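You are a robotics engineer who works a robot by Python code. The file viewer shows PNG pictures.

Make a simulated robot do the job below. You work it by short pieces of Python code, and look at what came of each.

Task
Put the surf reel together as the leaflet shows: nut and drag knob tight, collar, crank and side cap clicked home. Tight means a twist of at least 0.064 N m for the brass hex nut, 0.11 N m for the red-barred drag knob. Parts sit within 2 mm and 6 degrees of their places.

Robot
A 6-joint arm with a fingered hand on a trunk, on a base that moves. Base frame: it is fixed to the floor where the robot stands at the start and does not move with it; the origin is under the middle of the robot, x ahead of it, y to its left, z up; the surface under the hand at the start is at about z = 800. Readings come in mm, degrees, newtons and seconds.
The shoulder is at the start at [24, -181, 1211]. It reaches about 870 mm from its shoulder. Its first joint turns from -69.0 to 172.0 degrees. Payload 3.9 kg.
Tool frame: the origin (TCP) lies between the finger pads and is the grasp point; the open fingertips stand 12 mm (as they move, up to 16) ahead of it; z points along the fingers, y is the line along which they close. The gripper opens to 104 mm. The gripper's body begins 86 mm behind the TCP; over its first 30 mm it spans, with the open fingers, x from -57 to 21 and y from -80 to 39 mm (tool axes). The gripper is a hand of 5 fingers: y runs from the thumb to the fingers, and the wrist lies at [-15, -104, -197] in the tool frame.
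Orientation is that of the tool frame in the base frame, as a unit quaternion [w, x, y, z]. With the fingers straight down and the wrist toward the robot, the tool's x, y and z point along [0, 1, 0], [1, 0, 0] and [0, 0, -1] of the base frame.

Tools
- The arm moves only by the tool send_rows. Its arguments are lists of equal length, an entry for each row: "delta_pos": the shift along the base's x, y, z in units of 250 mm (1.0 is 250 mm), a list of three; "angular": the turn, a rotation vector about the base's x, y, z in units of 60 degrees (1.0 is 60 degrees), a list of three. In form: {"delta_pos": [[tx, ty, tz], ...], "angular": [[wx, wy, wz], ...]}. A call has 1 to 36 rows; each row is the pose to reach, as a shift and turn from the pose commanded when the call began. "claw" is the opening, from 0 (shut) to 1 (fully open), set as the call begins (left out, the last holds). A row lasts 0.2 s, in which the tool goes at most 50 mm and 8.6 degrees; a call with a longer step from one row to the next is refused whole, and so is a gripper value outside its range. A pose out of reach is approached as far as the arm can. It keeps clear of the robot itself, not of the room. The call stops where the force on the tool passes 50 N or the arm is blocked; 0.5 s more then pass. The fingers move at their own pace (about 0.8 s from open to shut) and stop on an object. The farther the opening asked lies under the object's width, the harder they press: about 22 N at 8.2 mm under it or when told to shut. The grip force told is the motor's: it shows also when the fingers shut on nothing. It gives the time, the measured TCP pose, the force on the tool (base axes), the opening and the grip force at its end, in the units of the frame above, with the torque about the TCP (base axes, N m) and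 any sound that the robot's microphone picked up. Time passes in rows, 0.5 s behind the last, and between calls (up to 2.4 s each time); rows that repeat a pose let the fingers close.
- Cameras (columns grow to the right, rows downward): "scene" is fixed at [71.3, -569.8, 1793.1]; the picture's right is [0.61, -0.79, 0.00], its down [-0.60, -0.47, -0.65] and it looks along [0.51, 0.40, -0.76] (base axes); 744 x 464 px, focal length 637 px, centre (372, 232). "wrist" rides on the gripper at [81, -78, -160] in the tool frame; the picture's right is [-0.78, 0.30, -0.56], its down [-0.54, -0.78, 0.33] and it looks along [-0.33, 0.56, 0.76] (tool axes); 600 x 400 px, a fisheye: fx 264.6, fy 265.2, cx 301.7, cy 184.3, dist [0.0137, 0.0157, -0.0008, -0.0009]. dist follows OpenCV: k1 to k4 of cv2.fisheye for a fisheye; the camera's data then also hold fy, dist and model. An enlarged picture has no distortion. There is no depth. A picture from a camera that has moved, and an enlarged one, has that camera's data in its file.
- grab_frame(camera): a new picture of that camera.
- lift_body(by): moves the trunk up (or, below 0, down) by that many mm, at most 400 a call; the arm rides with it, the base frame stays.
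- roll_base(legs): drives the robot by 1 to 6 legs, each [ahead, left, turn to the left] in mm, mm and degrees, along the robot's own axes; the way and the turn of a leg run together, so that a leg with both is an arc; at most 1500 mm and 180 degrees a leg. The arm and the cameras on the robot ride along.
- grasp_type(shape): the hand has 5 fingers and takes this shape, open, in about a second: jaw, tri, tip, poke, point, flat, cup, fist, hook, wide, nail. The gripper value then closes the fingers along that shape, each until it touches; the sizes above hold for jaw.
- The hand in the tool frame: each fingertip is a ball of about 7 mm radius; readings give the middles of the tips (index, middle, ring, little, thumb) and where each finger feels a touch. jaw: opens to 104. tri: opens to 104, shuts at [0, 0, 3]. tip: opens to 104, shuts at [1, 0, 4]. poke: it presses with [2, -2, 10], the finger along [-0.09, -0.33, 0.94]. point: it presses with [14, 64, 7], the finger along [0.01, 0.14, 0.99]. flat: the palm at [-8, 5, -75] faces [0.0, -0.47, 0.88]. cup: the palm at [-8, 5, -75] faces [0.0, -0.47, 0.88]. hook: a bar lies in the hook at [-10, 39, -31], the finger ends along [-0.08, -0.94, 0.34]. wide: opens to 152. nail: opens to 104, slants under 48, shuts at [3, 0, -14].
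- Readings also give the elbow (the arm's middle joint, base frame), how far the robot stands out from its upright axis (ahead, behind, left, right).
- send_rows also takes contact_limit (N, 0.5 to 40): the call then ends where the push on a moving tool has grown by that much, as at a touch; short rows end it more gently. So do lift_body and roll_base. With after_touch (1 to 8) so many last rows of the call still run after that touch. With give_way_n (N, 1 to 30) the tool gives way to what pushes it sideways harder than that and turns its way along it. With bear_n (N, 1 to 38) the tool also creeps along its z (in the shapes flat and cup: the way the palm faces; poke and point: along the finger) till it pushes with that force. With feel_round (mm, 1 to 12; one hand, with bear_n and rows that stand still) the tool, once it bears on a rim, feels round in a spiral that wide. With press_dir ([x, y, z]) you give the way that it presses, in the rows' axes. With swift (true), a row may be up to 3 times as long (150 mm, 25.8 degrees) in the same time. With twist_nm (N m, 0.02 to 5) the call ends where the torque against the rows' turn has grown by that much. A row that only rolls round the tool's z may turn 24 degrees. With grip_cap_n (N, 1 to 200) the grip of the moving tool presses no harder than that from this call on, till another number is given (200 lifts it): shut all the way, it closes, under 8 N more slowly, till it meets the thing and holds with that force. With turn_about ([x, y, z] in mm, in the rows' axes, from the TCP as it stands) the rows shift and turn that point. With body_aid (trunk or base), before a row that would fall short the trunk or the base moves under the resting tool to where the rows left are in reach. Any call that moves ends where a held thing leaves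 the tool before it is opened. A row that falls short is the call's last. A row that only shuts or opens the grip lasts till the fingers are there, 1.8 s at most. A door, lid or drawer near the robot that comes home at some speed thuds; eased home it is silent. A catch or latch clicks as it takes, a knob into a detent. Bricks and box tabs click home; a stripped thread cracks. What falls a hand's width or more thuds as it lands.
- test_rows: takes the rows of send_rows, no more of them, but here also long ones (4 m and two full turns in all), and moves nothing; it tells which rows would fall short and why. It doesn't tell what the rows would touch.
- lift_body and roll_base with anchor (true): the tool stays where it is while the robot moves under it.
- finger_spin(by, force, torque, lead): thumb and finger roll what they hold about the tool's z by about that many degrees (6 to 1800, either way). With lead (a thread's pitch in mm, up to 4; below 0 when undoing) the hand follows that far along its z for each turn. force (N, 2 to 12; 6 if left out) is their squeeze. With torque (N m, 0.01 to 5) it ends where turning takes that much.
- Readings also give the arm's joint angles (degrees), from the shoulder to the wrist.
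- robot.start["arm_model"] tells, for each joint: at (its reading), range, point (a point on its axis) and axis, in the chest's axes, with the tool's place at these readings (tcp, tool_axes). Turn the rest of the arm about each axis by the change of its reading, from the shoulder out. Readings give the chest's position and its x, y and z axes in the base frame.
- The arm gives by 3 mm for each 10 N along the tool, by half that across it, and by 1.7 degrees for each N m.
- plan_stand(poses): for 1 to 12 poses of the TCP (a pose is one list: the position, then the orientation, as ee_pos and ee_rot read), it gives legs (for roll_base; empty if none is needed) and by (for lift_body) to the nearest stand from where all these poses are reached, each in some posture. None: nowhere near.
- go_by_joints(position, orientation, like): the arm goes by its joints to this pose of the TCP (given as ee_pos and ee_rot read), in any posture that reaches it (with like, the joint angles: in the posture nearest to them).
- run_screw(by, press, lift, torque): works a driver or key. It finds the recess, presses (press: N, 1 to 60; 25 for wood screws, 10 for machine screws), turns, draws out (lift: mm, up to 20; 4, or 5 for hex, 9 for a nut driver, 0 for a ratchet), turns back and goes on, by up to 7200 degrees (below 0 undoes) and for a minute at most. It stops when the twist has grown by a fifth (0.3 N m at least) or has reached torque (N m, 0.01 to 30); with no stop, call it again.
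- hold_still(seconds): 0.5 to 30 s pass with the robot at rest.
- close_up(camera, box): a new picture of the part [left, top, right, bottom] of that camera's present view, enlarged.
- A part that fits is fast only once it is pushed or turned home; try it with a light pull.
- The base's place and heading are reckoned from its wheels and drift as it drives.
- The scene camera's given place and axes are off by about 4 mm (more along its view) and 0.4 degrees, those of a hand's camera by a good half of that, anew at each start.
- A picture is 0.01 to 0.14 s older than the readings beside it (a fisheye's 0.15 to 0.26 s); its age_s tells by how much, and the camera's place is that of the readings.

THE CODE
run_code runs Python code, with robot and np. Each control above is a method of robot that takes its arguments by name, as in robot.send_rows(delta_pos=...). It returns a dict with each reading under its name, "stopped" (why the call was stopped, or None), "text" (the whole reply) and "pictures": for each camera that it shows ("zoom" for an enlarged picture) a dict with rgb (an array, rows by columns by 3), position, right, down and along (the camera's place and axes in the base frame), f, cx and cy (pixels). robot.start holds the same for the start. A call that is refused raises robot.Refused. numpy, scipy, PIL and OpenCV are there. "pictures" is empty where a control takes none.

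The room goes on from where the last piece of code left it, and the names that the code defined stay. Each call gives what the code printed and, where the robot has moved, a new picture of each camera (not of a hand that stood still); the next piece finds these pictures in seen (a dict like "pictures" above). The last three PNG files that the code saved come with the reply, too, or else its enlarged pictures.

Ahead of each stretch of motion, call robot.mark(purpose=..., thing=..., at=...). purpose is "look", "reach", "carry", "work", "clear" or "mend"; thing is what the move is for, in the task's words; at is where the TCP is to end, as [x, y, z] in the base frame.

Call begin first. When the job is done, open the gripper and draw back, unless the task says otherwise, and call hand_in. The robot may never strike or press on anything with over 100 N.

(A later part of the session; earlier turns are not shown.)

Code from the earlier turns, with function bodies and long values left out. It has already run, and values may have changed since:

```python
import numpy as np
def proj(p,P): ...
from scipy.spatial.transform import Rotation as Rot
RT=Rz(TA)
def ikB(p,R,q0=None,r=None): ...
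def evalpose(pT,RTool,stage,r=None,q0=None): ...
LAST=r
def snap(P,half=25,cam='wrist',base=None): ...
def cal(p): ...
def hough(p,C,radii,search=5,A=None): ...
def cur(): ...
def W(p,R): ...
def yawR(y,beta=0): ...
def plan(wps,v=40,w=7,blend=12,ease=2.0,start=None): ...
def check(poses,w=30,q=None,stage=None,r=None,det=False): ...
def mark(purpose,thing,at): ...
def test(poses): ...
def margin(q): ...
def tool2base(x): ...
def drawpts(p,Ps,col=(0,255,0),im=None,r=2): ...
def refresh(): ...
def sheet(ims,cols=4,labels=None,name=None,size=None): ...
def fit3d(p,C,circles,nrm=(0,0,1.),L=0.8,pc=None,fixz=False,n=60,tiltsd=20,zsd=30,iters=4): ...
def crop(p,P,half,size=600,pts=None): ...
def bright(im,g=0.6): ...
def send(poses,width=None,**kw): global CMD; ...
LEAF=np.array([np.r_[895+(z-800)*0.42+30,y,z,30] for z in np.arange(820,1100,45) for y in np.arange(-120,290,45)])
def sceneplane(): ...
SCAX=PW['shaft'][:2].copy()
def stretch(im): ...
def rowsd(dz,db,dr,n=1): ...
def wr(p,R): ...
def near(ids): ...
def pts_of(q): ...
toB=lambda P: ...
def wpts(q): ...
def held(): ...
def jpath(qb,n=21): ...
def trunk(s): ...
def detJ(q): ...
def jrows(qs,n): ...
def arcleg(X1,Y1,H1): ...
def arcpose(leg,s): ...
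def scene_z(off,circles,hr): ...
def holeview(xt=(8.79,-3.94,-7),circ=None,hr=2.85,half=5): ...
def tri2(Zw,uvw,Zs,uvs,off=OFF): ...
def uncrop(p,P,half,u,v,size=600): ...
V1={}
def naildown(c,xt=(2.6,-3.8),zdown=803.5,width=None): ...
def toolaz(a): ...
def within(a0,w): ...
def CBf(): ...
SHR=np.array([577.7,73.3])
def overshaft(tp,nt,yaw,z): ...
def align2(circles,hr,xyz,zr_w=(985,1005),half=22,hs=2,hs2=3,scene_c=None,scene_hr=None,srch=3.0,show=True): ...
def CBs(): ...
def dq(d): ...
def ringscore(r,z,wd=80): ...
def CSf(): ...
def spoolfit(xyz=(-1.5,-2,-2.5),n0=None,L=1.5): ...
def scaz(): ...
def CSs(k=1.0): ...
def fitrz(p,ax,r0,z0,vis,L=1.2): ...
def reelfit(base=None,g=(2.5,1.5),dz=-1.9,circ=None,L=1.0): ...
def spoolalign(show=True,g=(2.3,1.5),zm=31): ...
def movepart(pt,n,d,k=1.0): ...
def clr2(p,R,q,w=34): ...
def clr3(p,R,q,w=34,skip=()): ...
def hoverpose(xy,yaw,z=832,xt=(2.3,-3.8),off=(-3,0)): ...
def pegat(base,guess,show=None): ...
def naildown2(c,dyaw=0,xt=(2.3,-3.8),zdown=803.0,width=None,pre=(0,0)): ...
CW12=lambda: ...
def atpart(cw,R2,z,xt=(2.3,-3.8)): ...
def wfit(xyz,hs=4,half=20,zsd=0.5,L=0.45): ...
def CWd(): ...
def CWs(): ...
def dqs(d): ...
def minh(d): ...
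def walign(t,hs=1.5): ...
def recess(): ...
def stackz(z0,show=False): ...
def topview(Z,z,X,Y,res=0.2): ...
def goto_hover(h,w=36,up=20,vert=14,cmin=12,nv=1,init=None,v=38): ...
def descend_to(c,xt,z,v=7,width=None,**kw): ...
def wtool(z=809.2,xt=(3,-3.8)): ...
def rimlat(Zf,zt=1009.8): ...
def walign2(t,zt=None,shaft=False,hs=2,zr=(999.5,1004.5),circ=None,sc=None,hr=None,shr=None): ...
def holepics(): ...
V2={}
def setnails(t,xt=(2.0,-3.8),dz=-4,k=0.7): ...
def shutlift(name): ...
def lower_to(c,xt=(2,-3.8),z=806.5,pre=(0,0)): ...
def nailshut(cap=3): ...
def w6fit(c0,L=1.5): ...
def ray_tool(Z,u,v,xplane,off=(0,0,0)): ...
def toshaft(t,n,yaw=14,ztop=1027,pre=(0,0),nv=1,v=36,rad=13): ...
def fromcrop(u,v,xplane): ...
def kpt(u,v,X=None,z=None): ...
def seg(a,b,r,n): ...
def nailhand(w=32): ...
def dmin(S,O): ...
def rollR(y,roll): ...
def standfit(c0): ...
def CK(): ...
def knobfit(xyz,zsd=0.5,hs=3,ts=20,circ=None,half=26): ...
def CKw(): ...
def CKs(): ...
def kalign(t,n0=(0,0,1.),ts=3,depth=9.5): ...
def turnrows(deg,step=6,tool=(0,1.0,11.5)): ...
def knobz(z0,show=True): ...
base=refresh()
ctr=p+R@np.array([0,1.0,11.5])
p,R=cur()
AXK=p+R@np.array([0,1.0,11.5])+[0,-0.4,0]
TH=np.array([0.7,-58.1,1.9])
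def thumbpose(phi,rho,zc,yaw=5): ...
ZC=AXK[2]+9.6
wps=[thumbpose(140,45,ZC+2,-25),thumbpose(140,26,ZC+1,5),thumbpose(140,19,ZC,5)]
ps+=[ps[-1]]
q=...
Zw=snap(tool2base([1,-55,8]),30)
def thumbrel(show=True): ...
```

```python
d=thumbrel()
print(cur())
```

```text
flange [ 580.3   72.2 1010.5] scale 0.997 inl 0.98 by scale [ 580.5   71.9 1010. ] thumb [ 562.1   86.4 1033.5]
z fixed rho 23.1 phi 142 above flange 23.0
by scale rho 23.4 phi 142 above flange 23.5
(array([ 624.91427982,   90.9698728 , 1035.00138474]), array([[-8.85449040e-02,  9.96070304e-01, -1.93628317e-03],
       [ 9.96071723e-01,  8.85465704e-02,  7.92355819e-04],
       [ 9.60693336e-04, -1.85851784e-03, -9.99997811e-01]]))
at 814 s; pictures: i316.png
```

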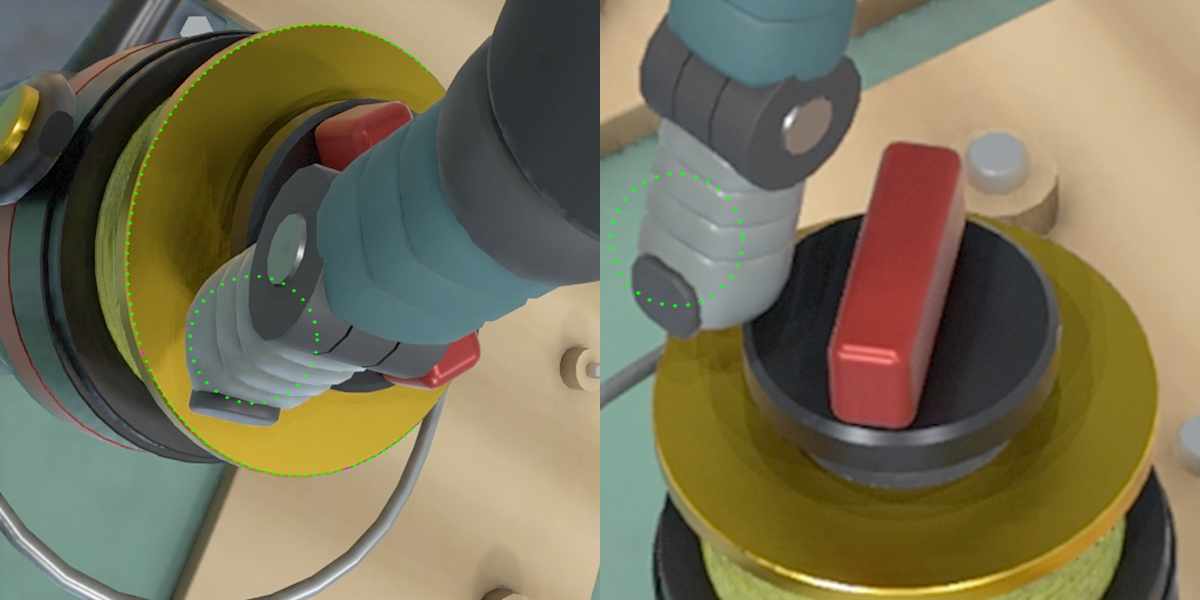

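```python
def thumbnow():
    p,R=cur();t=p+R@TH;d=t[:2]-AXK[:2];return np.hypot(*d),np.degrees(np.arctan2(d[1],d[0])),t[2]
def crankrows(phi1,z1,rho=16.2,step=18,zfirst=None,hold=1):
    r0,f0,z0=thumbnow()
    tot=(f0-phi1);n=int(np.ceil(tot/step));ps=[]
    for i in range(1,n+1):
        s=i/n;k=min(1,i/2)
        zz=(z0+(zfirst-z0)*min(1,i/1.5)+(z1-zfirst)*s) if zfirst else z0+(z1-z0)*s
        ps.append(thumbpose(f0-tot*s,r0+(rho-r0)*k,zz))
    return ps+[ps[-1]]*hold
print(thumbnow())
ps=crankrows(140-540,1034.6,zfirst=1035.5)
print(len(ps),test(ps))
mark('work','drag knob',ps[-1][0])
r=send(ps,contact_limit=4)
print(thumbnow())
zs=knobz(1022)
```

```text
(np.float64(19.203917761355225), np.float64(138.47390885156332), np.float64(1033.2100412749817))
31 every row is in reach
t 819.4 stop: stopped in row 26: the force on the tool changed by as much as was asked; the commanded pose now lies on the row's line, as far along as the tool got | T [ 645.1   98.2 1038. ] yaw 4.9 tilt [-0.4 -0. ] F [0.9 2.7 4.5] M [0.07, 0.3, -0.19] w 100.0 g 0.1 idx [ 8.4 58.7  3. ] thb [ -1.5 -66.4  -2.1]
    touch : [None, None, None, None, [-2.4, -65.3, 2.7]]
    joints allow a turn about the tool's z of : [60.0, -120.0]
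    stopped in row 26 : the force on the tool changed by as much as was asked; the commanded pose now lies on the row's line, as far along as the tool got
(np.float64(20.959732671514047), np.float64(74.02513173595514), np.float64(1036.5183546266746))
knob disc top 1022.10 lat -0.07 tilt [-0.   0.1] inl 0.98
at 819 s; pictures: scene, wrist, i317.png
```

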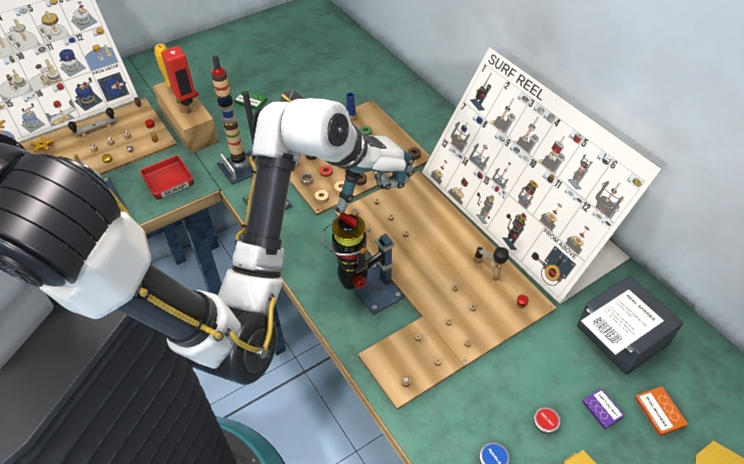

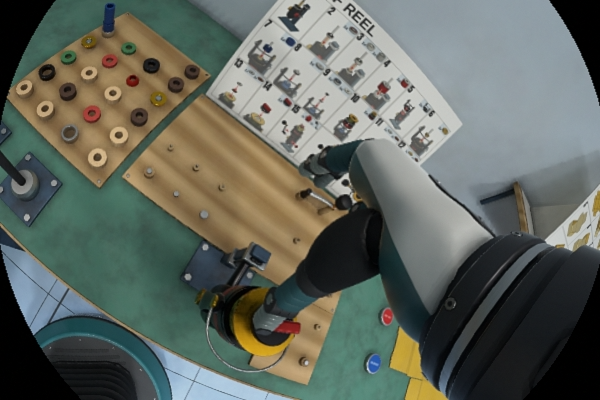

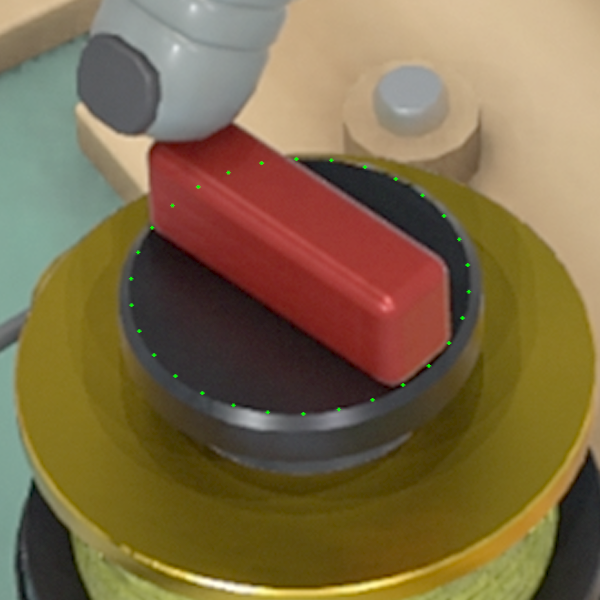

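```python
base=refresh();Zw=snap(RT@np.r_[SHR,1016],32,base=base);Zc=snap(np.r_[SCAX,1016],24,'scene')
print([k for k in V1 if 'knob' in k or 'drag' in k],[k for k in V2 if 'knob' in k or 'drag' in k])
print(list(V1),list(V2))
sheet([bright(crop(Zw,RT@np.r_[SHR,1016],32,700),0.55),bright(crop(Zc,np.r_[SCAX,1016],24,700),0.55)],2)
print(LAST['text'])
```

```text
['knob'] ['knob', 'knob2', 'knob3']
['knob', 'w6', 'cap', 'crank'] ['w6', 'redboss', 'base', 'last', 'redboss2', 'w6b', 'base2', 'crank_a', 'base3', 'crank_b', 'base4', 'knob', 'base5', 'cap', 'redboss3', 'base6', 'knob2', 'knob3', 'cap2', 'base7', 'cap3', 'crank_c', 'base8', 'gold1', 'base9', 'last9']
time: 819.4
ee_pos: [641.7, -118.3, 1038.0]
ee_rot: [-0.003, 0.789, 0.614, -0.002]
force: [1.7, 2.3, 4.5]
torque: [0.07, 0.3, -0.19]
gripper_width: 100.0
grasp_force: 0.1
shape: tri
fingertips: [[8.4, 58.7, 3.0], [-9.4, 59.5, 4.3], [-24.8, -7.0, -56.6], [-37.3, -8.6, -62.1], [-1.5, -66.4, -2.1]]
touch: [-, -, -, -, [-2.4, -65.3, 2.7]]
joint angles: [11.0, 13.4, 0.0, 120.7, -4.9, -99.8, 29.0]
elbow: [296.1, -143.3, 1045.6]
joints allow a turn about the tool's z of: [60.0, -120.0]
trunk travel left (down, up): [-457.0, 0.0]
robot x, y, heading: [131.7, 76.1, 15.7]
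stands out: [505.0, 326.0, 284.0, 393.0]
chest position: [103.4, 67.6, 1353.2]
chest axes: [[0.9629, 0.2698, -0.0005], [-0.2698, 0.9629, 0.0017], [0.001, -0.0015, 1.0]]
stopped in row 26: the force on the tool changed by as much as was asked; the commanded pose now lies on the row's line, as far along as the tool got
at 819 s; pictures: i318.png
```

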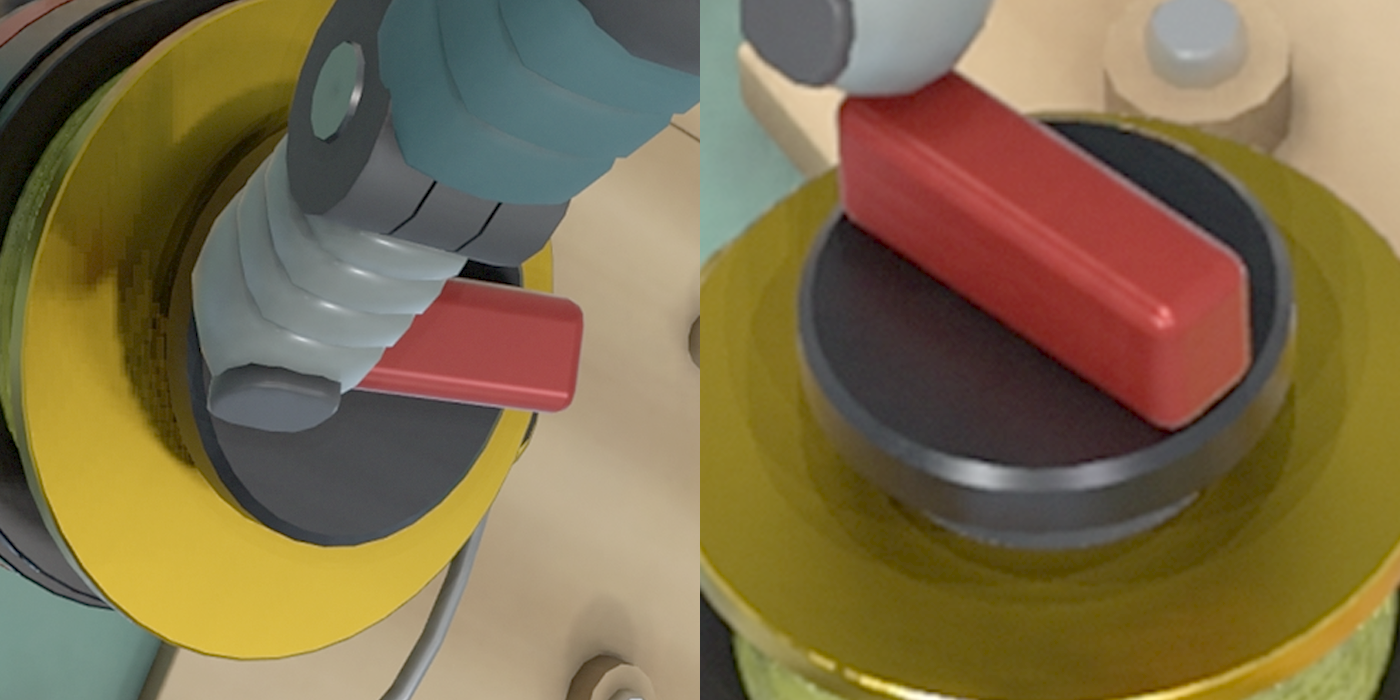

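```python
print(type(LEAF), list(LEAF) if isinstance(LEAF,dict) else None)
ims=[V1['knob'],V2['knob'],V2['knob2'],V2['knob3']]
from PIL import Image
def rs(a,n=600): return np.array(Image.fromarray(np.asarray(a).astype(np.uint8)).resize((n,n),Image.LANCZOS))
sheet([bright(rs(i['rgb']),0.6) for i in ims],2)
```

```text
<class 'numpy.ndarray'> None
at 819 s; pictures: i319.png
```

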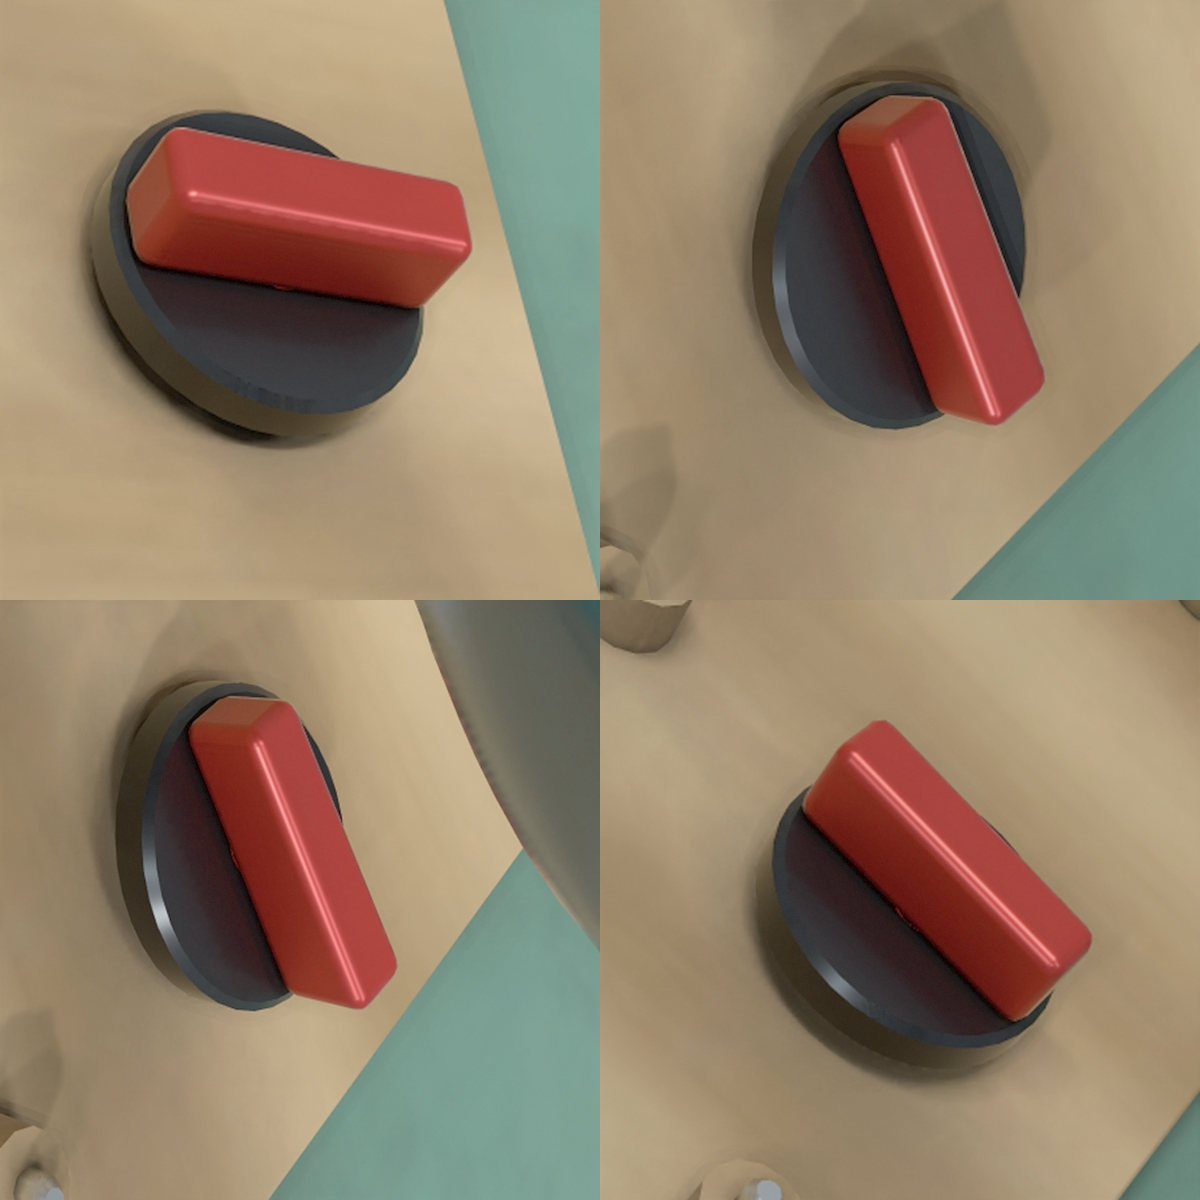

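```python
ps=[thumbpose(60,19,1036.3),thumbpose(45,17.5,1035.6),thumbpose(30,16.5,1034),thumbpose(15,16,1032.6),thumbpose(0,16,1032.2)]
mark('work','drag knob',ps[-1][0])
r=send(ps);print(thumbnow())
ps=crankrows(thumbnow()[1]-630,1030.5,rho=16,zfirst=1032.2)
print(len(ps),test(ps))
mark('work','drag knob',ps[-1][0])
r=send(ps,contact_limit=4)
print(thumbnow())
zs=knobz(1020.5)
```

```text
t 820.9 stop: None | T [ 653.8   78.6 1036.8] yaw 4.6 tilt [-0.5 -0.1] F [-1.7  7.1 10.2] M [0.22, 0.72, -0.51] w 100.0 g 0.1 idx [ 8.4 58.7  3. ] thb [  1.7 -69.1  -2.3]
    touch : [None, None, None, None, [2.0, -68.0, 2.4]]
    joints allow a turn about the tool's z of : [60.0, -120.0]
    meas-CMD [-0.   1.3  3.5] meas-target [-1.5  0.5  2.7]
(np.float64(14.444885621780822), np.float64(3.7092242657963506), np.float64(1035.3882837470494))
36 every row is in reach
t 821.9 stop: stopped in row 2: the force on the tool changed by as much as was asked; the commanded pose now lies on the row's line, as far along as the tool got | T [ 655.4   74.4 1034.5] yaw 4.7 tilt [-0.4 -0. ] F [-1.  -0.7  0.2] M [-0.02, -0.03, 0.03] w 101.8 g 0.0 idx [ 8.4 58.7  3. ] thb [ -5.3 -60.    1. ]
    joints allow a turn about the tool's z of : [60.0, -120.0]
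    stopped in row 2 : the force on the tool changed by as much as was asked; the commanded pose now lies on the row's line, as far along as the tool got
(np.float64(16.498583582509163), np.float64(-12.271682980494365), np.float64(1033.0183165613541))
knob disc top 1022.18 lat -0.10 tilt [-0.3 -0.2] inl 0.89
at 822 s; pictures: scene, wrist, i320.png
```

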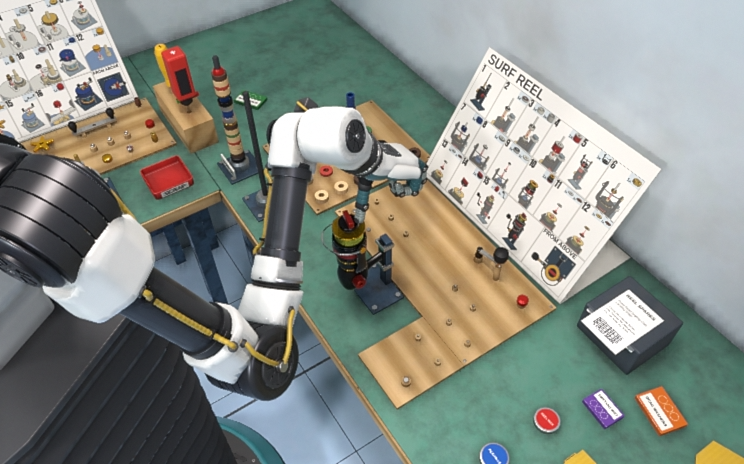

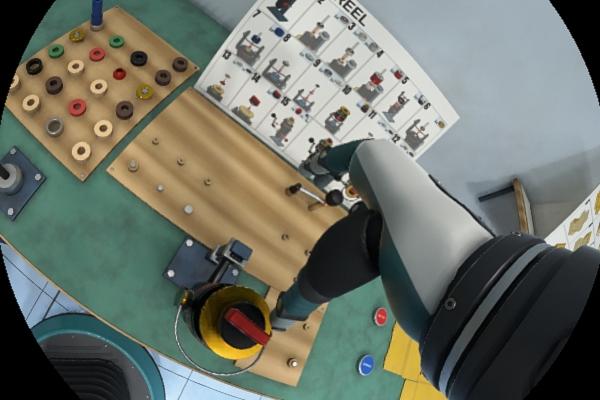

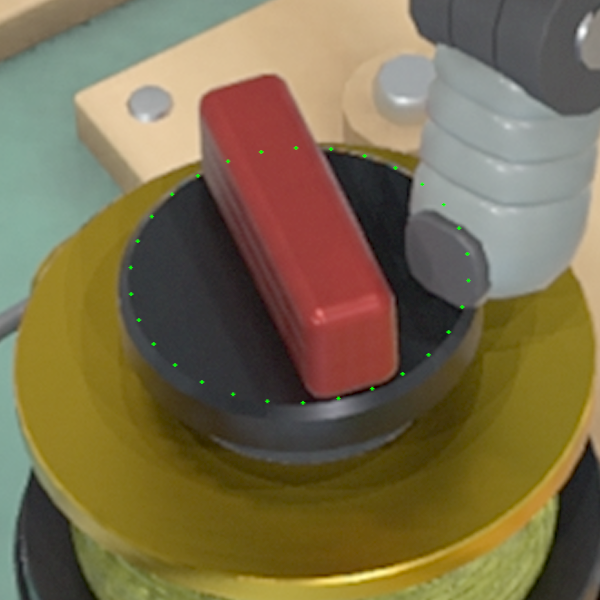

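```python
refresh();print(LAST['fingertips'],thumbnow())
ps=crankrows(thumbnow()[1]-450,1031.0,rho=15.8,zfirst=1032.0)
print(len(ps),test(ps))
mark('work','drag knob',ps[-1][0])
r=send(ps,contact_limit=4)
print(thumbnow())
zs=knobz(1021)
```

```text
[[8.4, 58.7, 3.0], [-9.4, 59.5, 4.3], [-24.8, -7.0, -56.6], [-37.3, -8.6, -62.1], [-5.3, -60.0, 1.0]] (np.float64(15.79049141746462), np.float64(-10.46174364876577), np.float64(1033.573145035785))
26 every row is in reach
t 826.4 stop: stopped in row 20: the force on the tool changed by as much as was asked; the commanded pose now lies on the row's line, as far along as the tool got | T [ 654.9   87.7 1031.9] yaw 4.6 tilt [-0.1  0.3] F [-2.6  5.   1.1] M [0.03, 0.09, -0.39] w 99.9 g 0.0 idx [ 8.4 58.7  3. ] thb [  1.9 -66.1  -2.4]
    touch : [None, None, None, None, [-5.0, -71.2, 0.3]]
    joints allow a turn about the tool's z of : [60.0, -120.0]
    stopped in row 20 : the force on the tool changed by as much as was asked; the commanded pose now lies on the row's line, as far along as the tool got
(np.float64(18.565026821404448), np.float64(32.7306410739742), np.float64(1030.0455477873656))
knob disc top 1021.40 lat -0.12 tilt [-0.  -0.4] inl 0.93
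at 826 s; pictures: scene, wrist, i321.png
```

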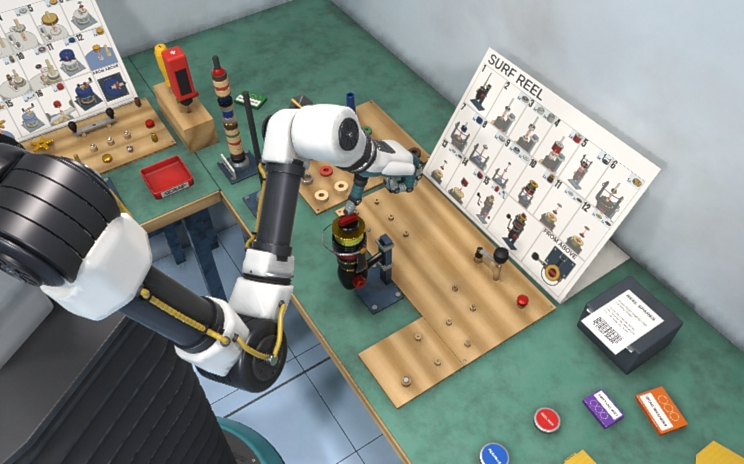

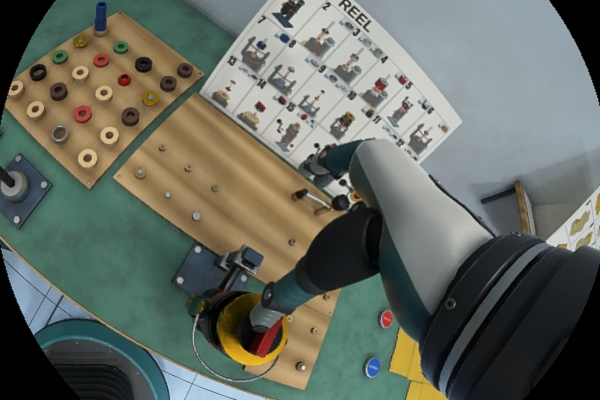

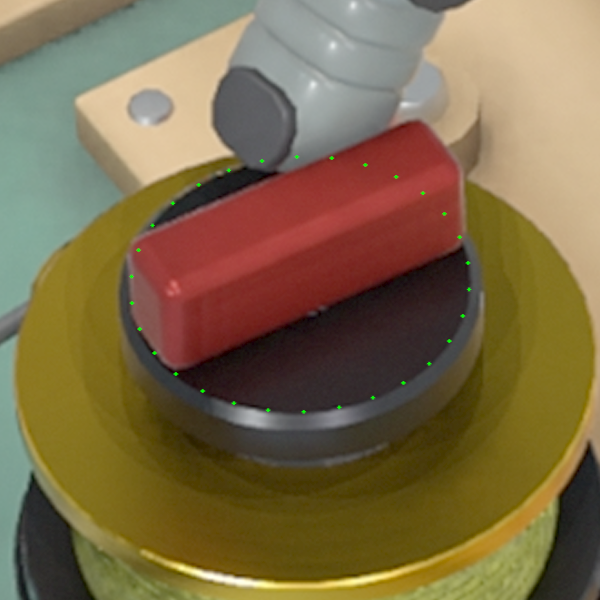

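```python
def cpose(phi,zc,rho=16.5,a=6,b=2):
    c=np.cos(np.radians(phi-100));p,R=thumbpose(phi,rho,zc);return W(p+[a*max(0,c)-b*max(0,-c),0,0],R)
def cpath(f0,f1,z0,z1,step=20,hold=1,**kw):
    n=int(np.ceil((f0-f1)/step));ps=[cpose(f0+(f1-f0)*i/n,z0+(z1-z0)*i/n,**kw) for i in range(1,n+1)]
    return ps+[ps[-1]]*hold
ps=[thumbpose(22,21,1030.6),thumbpose(8,20.5,1031),thumbpose(-8,19,1031.2),thumbpose(-25,17.3,1031.2),cpose(-42,1031.2),cpose(-60,1031.2)]
mark('work','drag knob',ps[-1][0])
r=send(ps);print(thumbnow())
if np.linalg.norm(LAST['force'])<4.5:
    ps=cpath(-60,-60-690,1031.2,1029.3);print(len(ps),test(ps))
    mark('work','drag knob',ps[-1][0])
    r=send(ps,contact_limit=7)
    print(thumbnow())
zs=knobz(1019.5)
```

```text
t 828.0 stop: None | T [ 647.7   61.1 1033.7] yaw 5.5 tilt [-0.1 -0.1] F [ 1.1 -1.4 -0.2] M [-0.01, -0.05, 0.06] w 97.8 g 0.1 idx [ 8.4 58.7  3. ] thb [ -0.6 -61.1  -0.3]
    touch : [None, None, None, None, [3.1, -68.3, -0.4]]
    joints allow a turn about the tool's z of : [50.0, -120.0]
    meas-CMD [ 2.  -2.8  0.6] meas-target [ 2.  -2.8  0.6]
(np.float64(19.44049491157733), np.float64(-64.38323058500043), np.float64(1031.8707347349912))
36 every row is in reach
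t 831.9 stop: stopped in row 14: the force on the tool changed by as much as was asked; the commanded pose now lies on the row's line, as far along as the tool got | T [ 651.9   97.5 1035.7] yaw 4.4 tilt [-0.   0.2] F [0.2 6.1 3.6] M [0.05, 0.2, -0.42] w 100.1 g 0.0 idx [ 8.4 58.7  3. ] thb [  0.7 -63.3  -1.1]
    touch : [None, None, None, None, [-2.8, -66.3, 1.3]]
    joints allow a turn about the tool's z of : [60.0, -120.0]
    stopped in row 14 : the force on the tool changed by as much as was asked; the commanded pose now lies on the row's line, as far along as the tool got
(np.float64(23.55580214278921), np.float64(57.796662792723346), np.float64(1033.822990504574))
knob disc top 1020.49 lat -0.09 tilt [-0.  -0.1] inl 1.00
at 832 s; pictures: scene, wrist, i322.png
```

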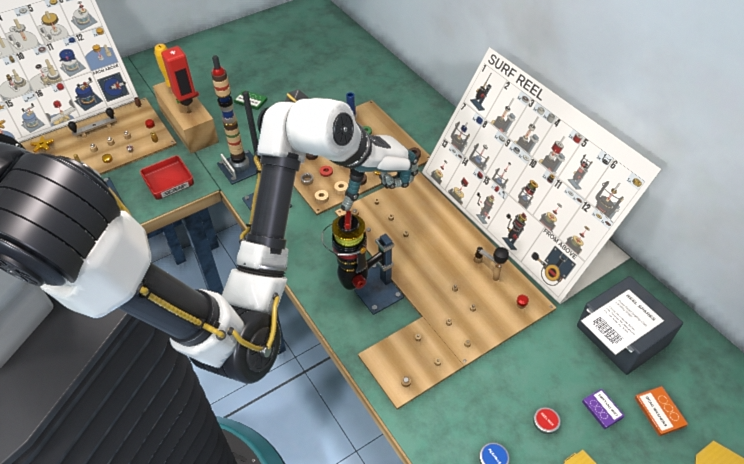

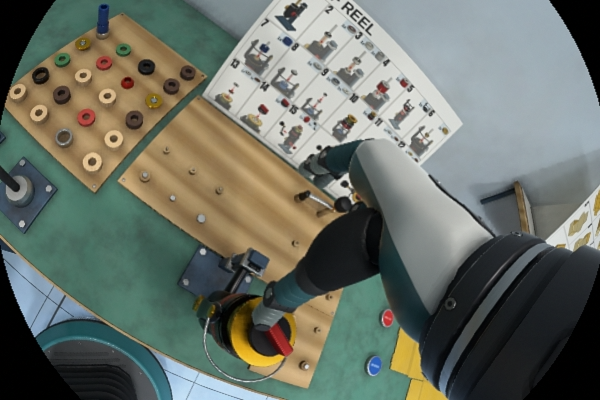

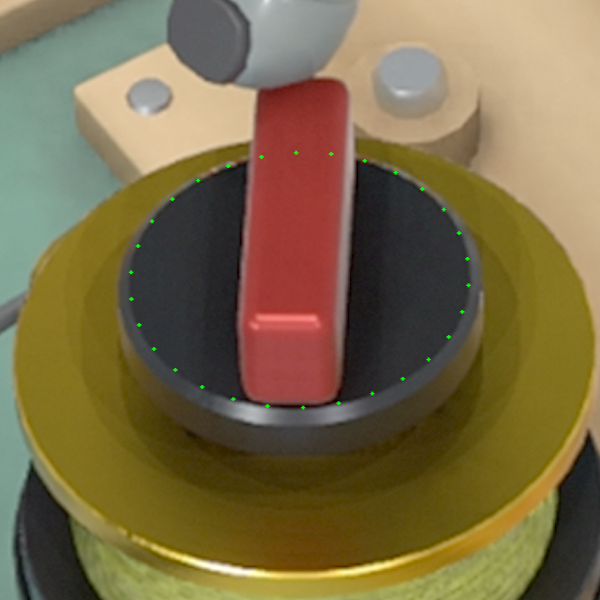

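```python
def tR(t): 
    R0_=yawR(5);ax=R0_[:,0]
    c=[Rot.from_rotvec(s*np.radians(t)*ax).as_matrix()@R0_ for s in (1,-1)]
    return max(c,key=lambda R_:R_[0,2])
def tpose(phi,rho,zc,t=22,a=0,b=0):
    R_=tR(t);c=np.cos(np.radians(phi-90))
    return W(np.r_[AXK[:2]+rho*np.array([np.cos(np.radians(phi)),np.sin(np.radians(phi))]),zc]+[a*max(0,c)-b*max(0,-c),0,0]-R_@TH,R_)
print(tR(22).round(2))
wp=[tpose(60,24,1037,0),tpose(56,24,1041,2),tpose(45,24,1042,6),tpose(30,23,1041,11),tpose(14,21.5,1038,16),tpose(-3,20,1034.5,20),tpose(-20,18,1032,22),tpose(-38,16.5,1031,22),tpose(-55,16,1030.7,22)]
print(test(wp));print(check(wp,w=104))
print([ (w_[0].round(1)) for w_ in wp])
full=[tpose(f,16,1029,22) for f in range(-60,-420,-20)];print(test(wp+full),check(wp+full,w=104))
```

```text
[[-0.09  0.92  0.37]
 [ 1.    0.08  0.03]
 [ 0.    0.37 -0.93]]
every row is in reach
check: rows 9 margin 14 clearance 34 ('shaft', 24) step 6 q [ -8.  19.   0. 130. -16. -73.  39.]
(np.float64(14.465094675705984), np.float64(33.54444033053039), np.float64(6.230459986570139))
[array([ 651.3,   98.9, 1038.9]), array([ 652.6,   98. , 1044.9]), array([ 655.7,   95.1, 1050. ]), array([ 657.8,   89.5, 1054. ]), array([ 657.4,   83.1, 1055.8]), array([ 655.1,   76.8, 1056.2]), array([ 651.3,   71.6, 1055.5]), array([ 647.4,   67.6, 1054.5]), array([ 643.5,   64.6, 1054.2])]
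check: rows 27 margin 4 clearance 30 ('shaft', 24) step 6 q [ -7.  18.   0. 129. -17. -73.  38.]
every row is in reach (np.float64(4.291983308756335), np.float64(30.071196231953955), np.float64(6.230459986570139))
at 832 s; pictures: scene, wrist
```

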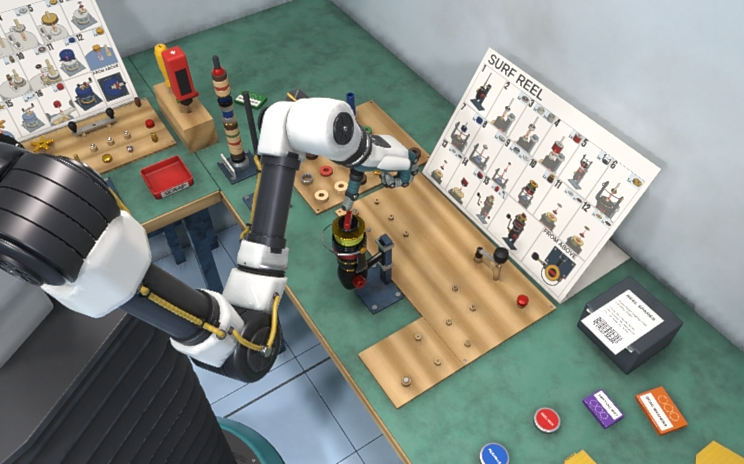

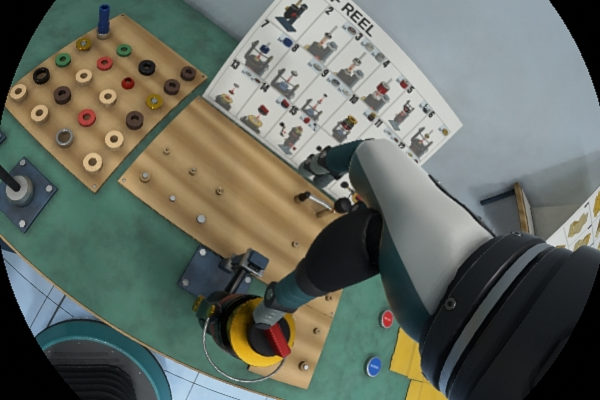

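```python
TL=21
wp=[tpose(60,24,1037,0),tpose(56,24,1041,2),tpose(45,24,1042,6),tpose(30,23,1041,11),tpose(14,21.5,1038,16),tpose(-3,20,1034.5,19.5),tpose(-20,18,1032.3,TL),tpose(-38,16.5,1031.3,TL),tpose(-52,16,1031,TL)]
mark('mend','drag knob',wp[-1][0])
r=send(wp+[wp[-1]]);refresh();print(thumbnow(),LAST['fingertips'][4])
Zc=snap(np.r_[SCAX,1026],32,'scene');Zw=snap(RT@np.r_[SHR,1020],34)
sheet([bright(Zw['rgb'],0.6),bright(crop(Zc,np.r_[SCAX,1026],32,600),0.6)],2)
```

```text
t 835.7 stop: None | T [ 645.2   62.7 1050.2] yaw 5.8 tilt [20.7  1.2] F [ 0.1 -0.3  1.7] M [-0.03, 0.02, 0.12] w 95.8 g 0.1 idx [ 8.4 58.7  3. ] thb [ -0.9 -60.4   1.4]
    touch : [None, None, None, None, [3.6, -65.9, 6.6]]
    joints allow a turn about the tool's z of : [90.0, -40.0]
    meas-CMD [ 0.6 -2.5 -3.4] meas-target [ 0.6 -2.5 -3.4]
(np.float64(19.420199807579944), np.float64(-52.706894066284555), np.float64(1028.922010841363)) [-0.9, -60.4, 1.4]
at 836 s; pictures: scene, wrist, i323.png
```

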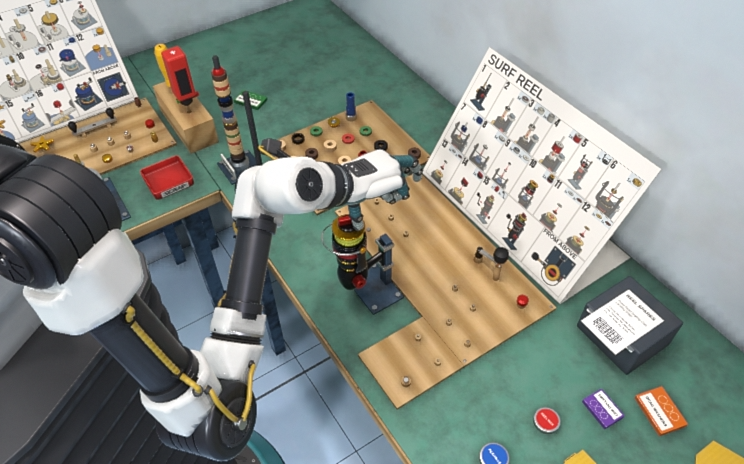

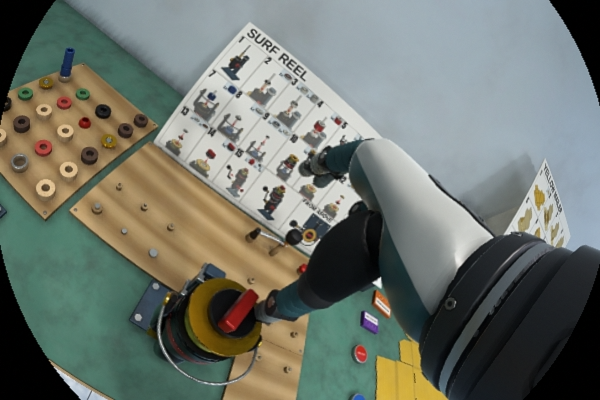

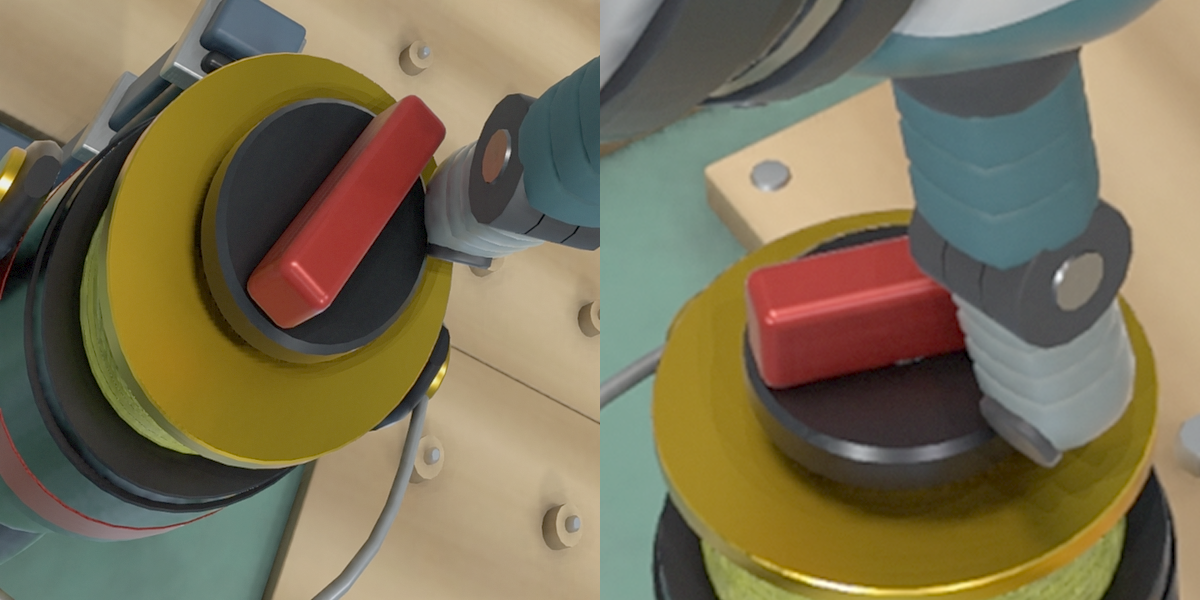

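```python
def tpath(f1,z0,z1,rho=16,step=20,a=3,b=1,hold=1):
    r0,f0,zz=thumbnow();n=int(np.ceil((f0-f1)/step-1e-6));ps=[]
    for i in range(1,n+1):
        s=i/n;ps.append(tpose(f0+(f1-f0)*s,r0+(rho-r0)*min(1,i/3),z0+(z1-z0)*s,TL,a*min(1,i/3),b*min(1,i/3)))
    return ps+[ps[-1]]*hold
ps=tpath(thumbnow()[1]-700,1031,1029.3)
print(len(ps),test(ps))
mark('work','drag knob',ps[-1][0])
r=send(ps,contact_limit=6)
print(thumbnow())
zs=knobz(1019)
```

```text
36 every row is in reach
t 842.2 stop: stopped in row 17: the force on the tool changed by as much as was asked; the commanded pose now lies on the row's line, as far along as the tool got | T [ 650.7   82.6 1049.7] yaw 4.4 tilt [20.5  2.1] F [2.  1.6 0.5] M [0.05, -0.05, -0.11] w 98.0 g 0.0 idx [ 8.4 58.7  3. ] thb [ -4.5 -60.5  -0.5]
    touch : [None, None, None, None, [-10.2, -67.8, 1.6]]
    joints allow a turn about the tool's z of : [90.0, -140.0]
    stopped in row 17 : the force on the tool changed by as much as was asked; the commanded pose now lies on the row's line, as far along as the tool got
(np.float64(16.802664471019195), np.float64(18.756789887314298), np.float64(1027.06157015784))
knob disc top 1019.53 lat -0.07 tilt [0.2 0.3] inl 0.97
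at 842 s; pictures: scene, wrist, i324.png
```

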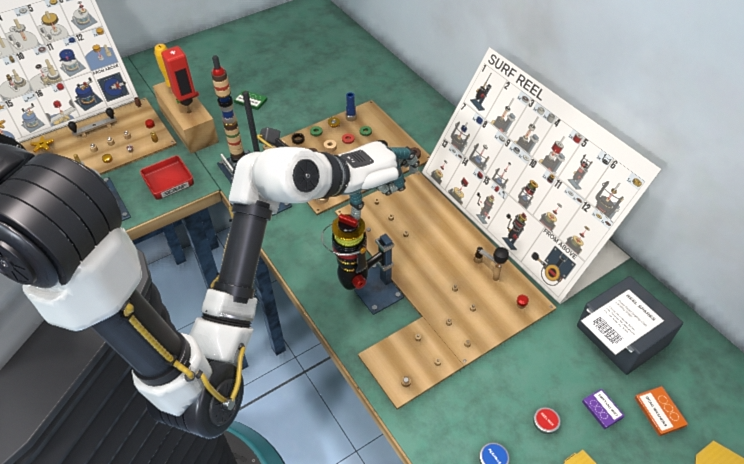

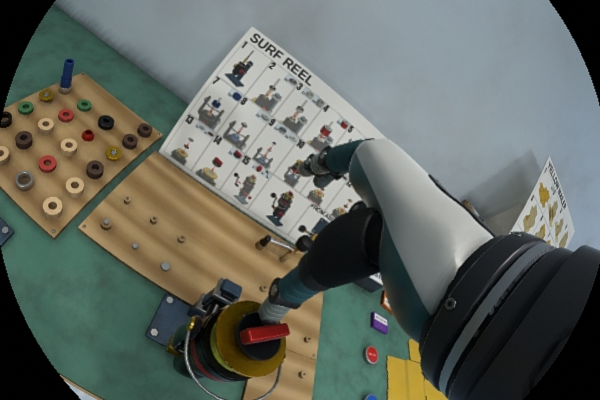

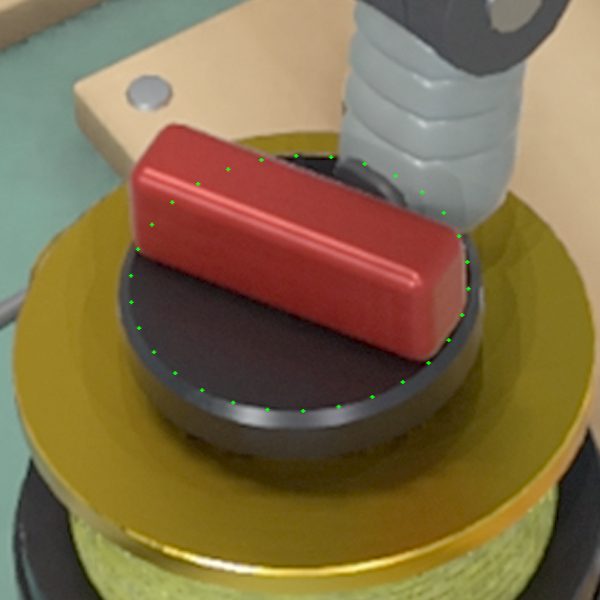

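```python
refresh();print(thumbnow(),LAST['force'])
ps=tpath(thumbnow()[1]-700,1030.6,1028.9,rho=16.5)
print(len(ps),test(ps))
mark('work','drag knob',ps[-1][0])
r=send(ps,contact_limit=8)
print(thumbnow())
zs=knobz(1018)
```

```text
(np.float64(17.336799071420078), np.float64(13.61701282073645), np.float64(1027.5217802074158)) [2.4, 0.9, 0.5]
36 every row is in reach
t 850.4 stop: stopped in row 24: the force on the tool changed by as much as was asked; the commanded pose now lies on the row's line, as far along as the tool got | T [ 647.1   63.4 1054.3] yaw 4.7 tilt [21.1  1.8] F [9.8 4.4 1.6] M [0.07, -0.1, -0.23] w 95.9 g 0.0 idx [ 8.4 58.7  3. ] thb [  1.  -54.8   2.6]
    touch : [None, None, None, None, [1.3, -62.0, 0.7]]
    joints allow a turn about the tool's z of : [80.0, -40.0]
    stopped in row 24 : the force on the tool changed by as much as was asked; the commanded pose now lies on the row's line, as far along as the tool got
(np.float64(18.81326090812959), np.float64(-48.17727603748425), np.float64(1031.0745604736285))
knob disc top 1018.99 lat -0.05 tilt [0.1 0.2] inl 0.96
at 850 s; pictures: scene, wrist, i325.png
```

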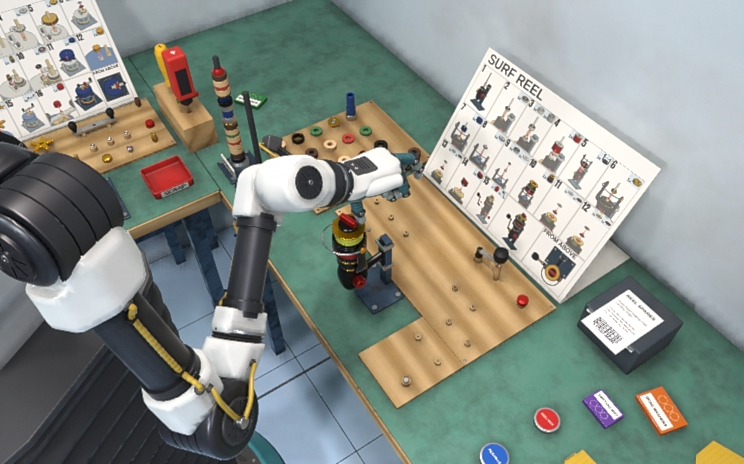

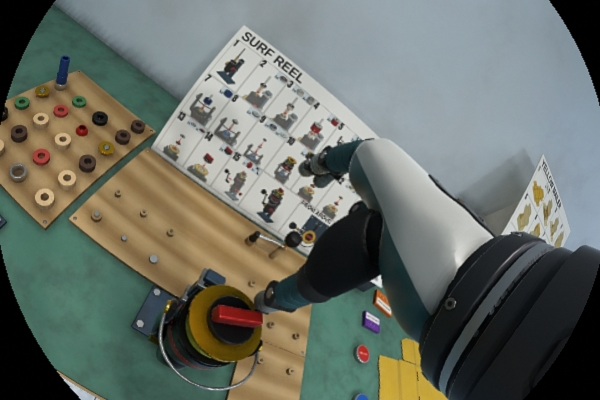

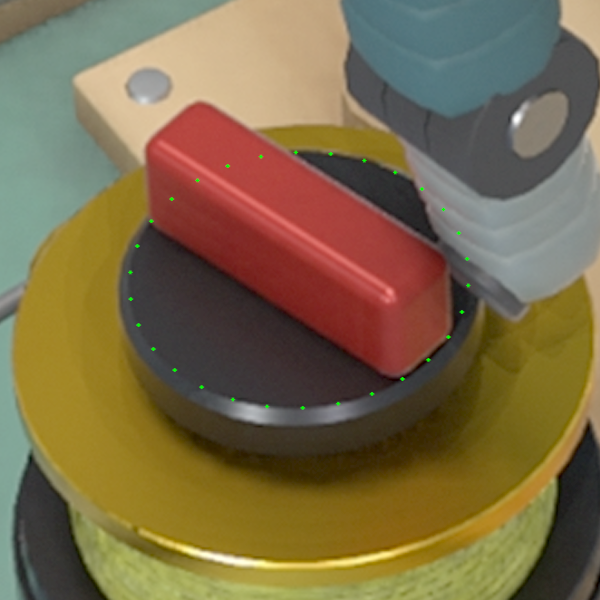

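```python
p,R=cur()
Rk=yawR(21);off=Rk@np.array([0,1.0,0])
Pk=np.r_[AXK[:2]-off[:2],1034.0]
wps=[W(p+[2,1,3],R),W(p+[0,2,7],R),W([612,70,1058],yawR(13,9)),W(Pk+[1,0,18],Rk),W(Pk+[0,0,8],Rk)]
ps=plan(wps,v=14,w=5,blend=5,ease=2.5);ps=[W(p+[1,0.5,1],R)]*2+ps;ps+=[ps[-1]]
print(len(ps),test(ps),check(ps,w=28))
mark('reach','drag knob',Pk)
r=send(ps,28)
base=refresh();print(cur()[0],Pk)
Zc=snap(np.r_[SCAX,1026],32,'scene');Zw=snap(RT@np.r_[SHR,1020],34)
sheet([bright(Zw['rgb'],0.6),bright(crop(Zc,np.r_[SCAX,1026],32,600),0.6)],2)
```

```text
check: rows 13 margin 5 clearance 48 ('shaft', 21) step 6 q [ -6.  30.   0. 138.  14. -94.  33.]
13 every row is in reach (np.float64(5.470973303649117), np.float64(48.393648178372516), np.float64(6.146364055070435))
t 854.8 stop: None | T [ 574.7   69.8 1041.6] yaw 21.5 tilt [-0.4 -0.3] F [ 1.1 -0.9 -0.2] M [-0.04, -0.02, 0.03] w 27.2 g 0.0 idx [ 8.1 20.5  3.8] thb [  0.1 -21.3   2.5]
    joints allow a turn about the tool's z of : [70.0, -20.0]
    meas-CMD [-5.7 -3.6 -0.4] meas-target [-5.7 -3.6 -0.4]
[ 575.08627518   69.74455742 1041.78454625] [ 580.42044231   73.43425557 1034.        ]
at 855 s; pictures: scene, wrist, i326.png
```

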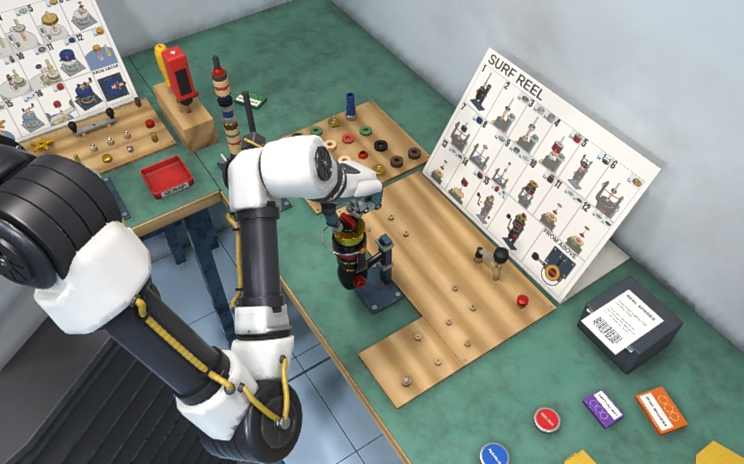

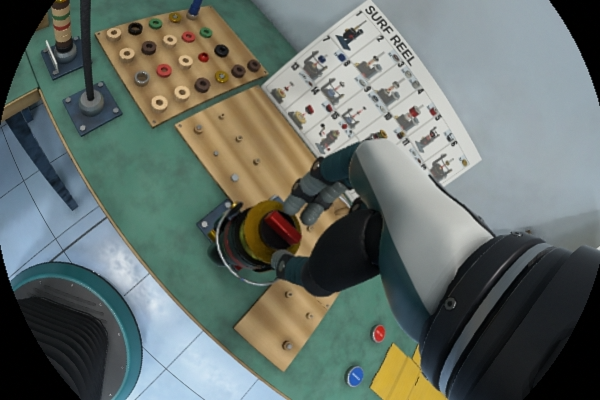

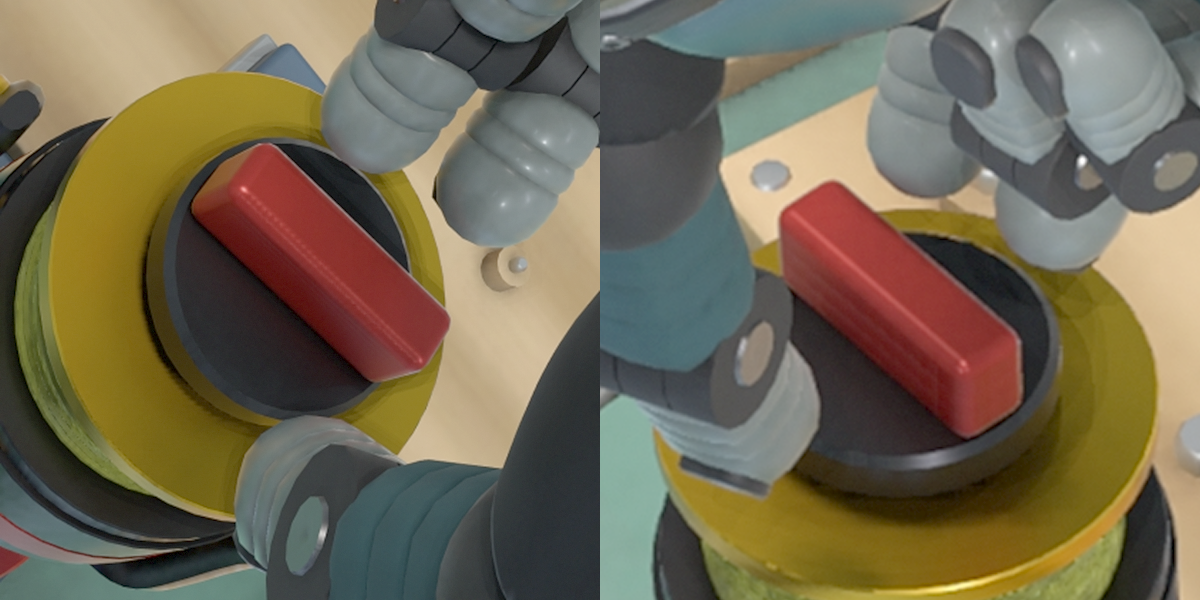

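```python
Rk=yawR(18);off=Rk@np.array([0,1.0,0]);Pk=np.r_[AXK[:2]-off[:2],1033.6]
p,R=cur();ps=plan([W(Pk+[-1,-0.7,4],Rk),W(Pk,Rk)],v=3,w=2,blend=2,ease=1);ps+=[ps[-1]]
r=send(ps,20);refresh();print(cur()[0],Pk)
Zc=snap(np.r_[SCAX,1026],32,'scene');Zw=snap(RT@np.r_[SHR,1020],34)
sheet([bright(Zw['rgb'],0.6),bright(crop(Zc,np.r_[SCAX,1026],32,600),0.6)],2)
```

```text
t 856.3 stop: None | T [ 581.6   74.  1032.5] yaw 18.5 tilt [ 0.1 -0.4] F [ 1.3 -0.3 -0.1] M [0.0, 0.02, -0.02] w 20.0 g 0.0 idx [ 8.7 16.3  4.4] thb [  0.2 -17.6   3.3]
    joints allow a turn about the tool's z of : [70.0, -30.0]
    meas-CMD [-4.1 -3.2 -1.3] meas-target [ 1.2  0.5 -1.1]
[ 581.4809015    72.73046602 1033.8356987 ] [ 580.40296622   73.48360653 1033.6       ]
at 856 s; pictures: scene, wrist, i327.png
```

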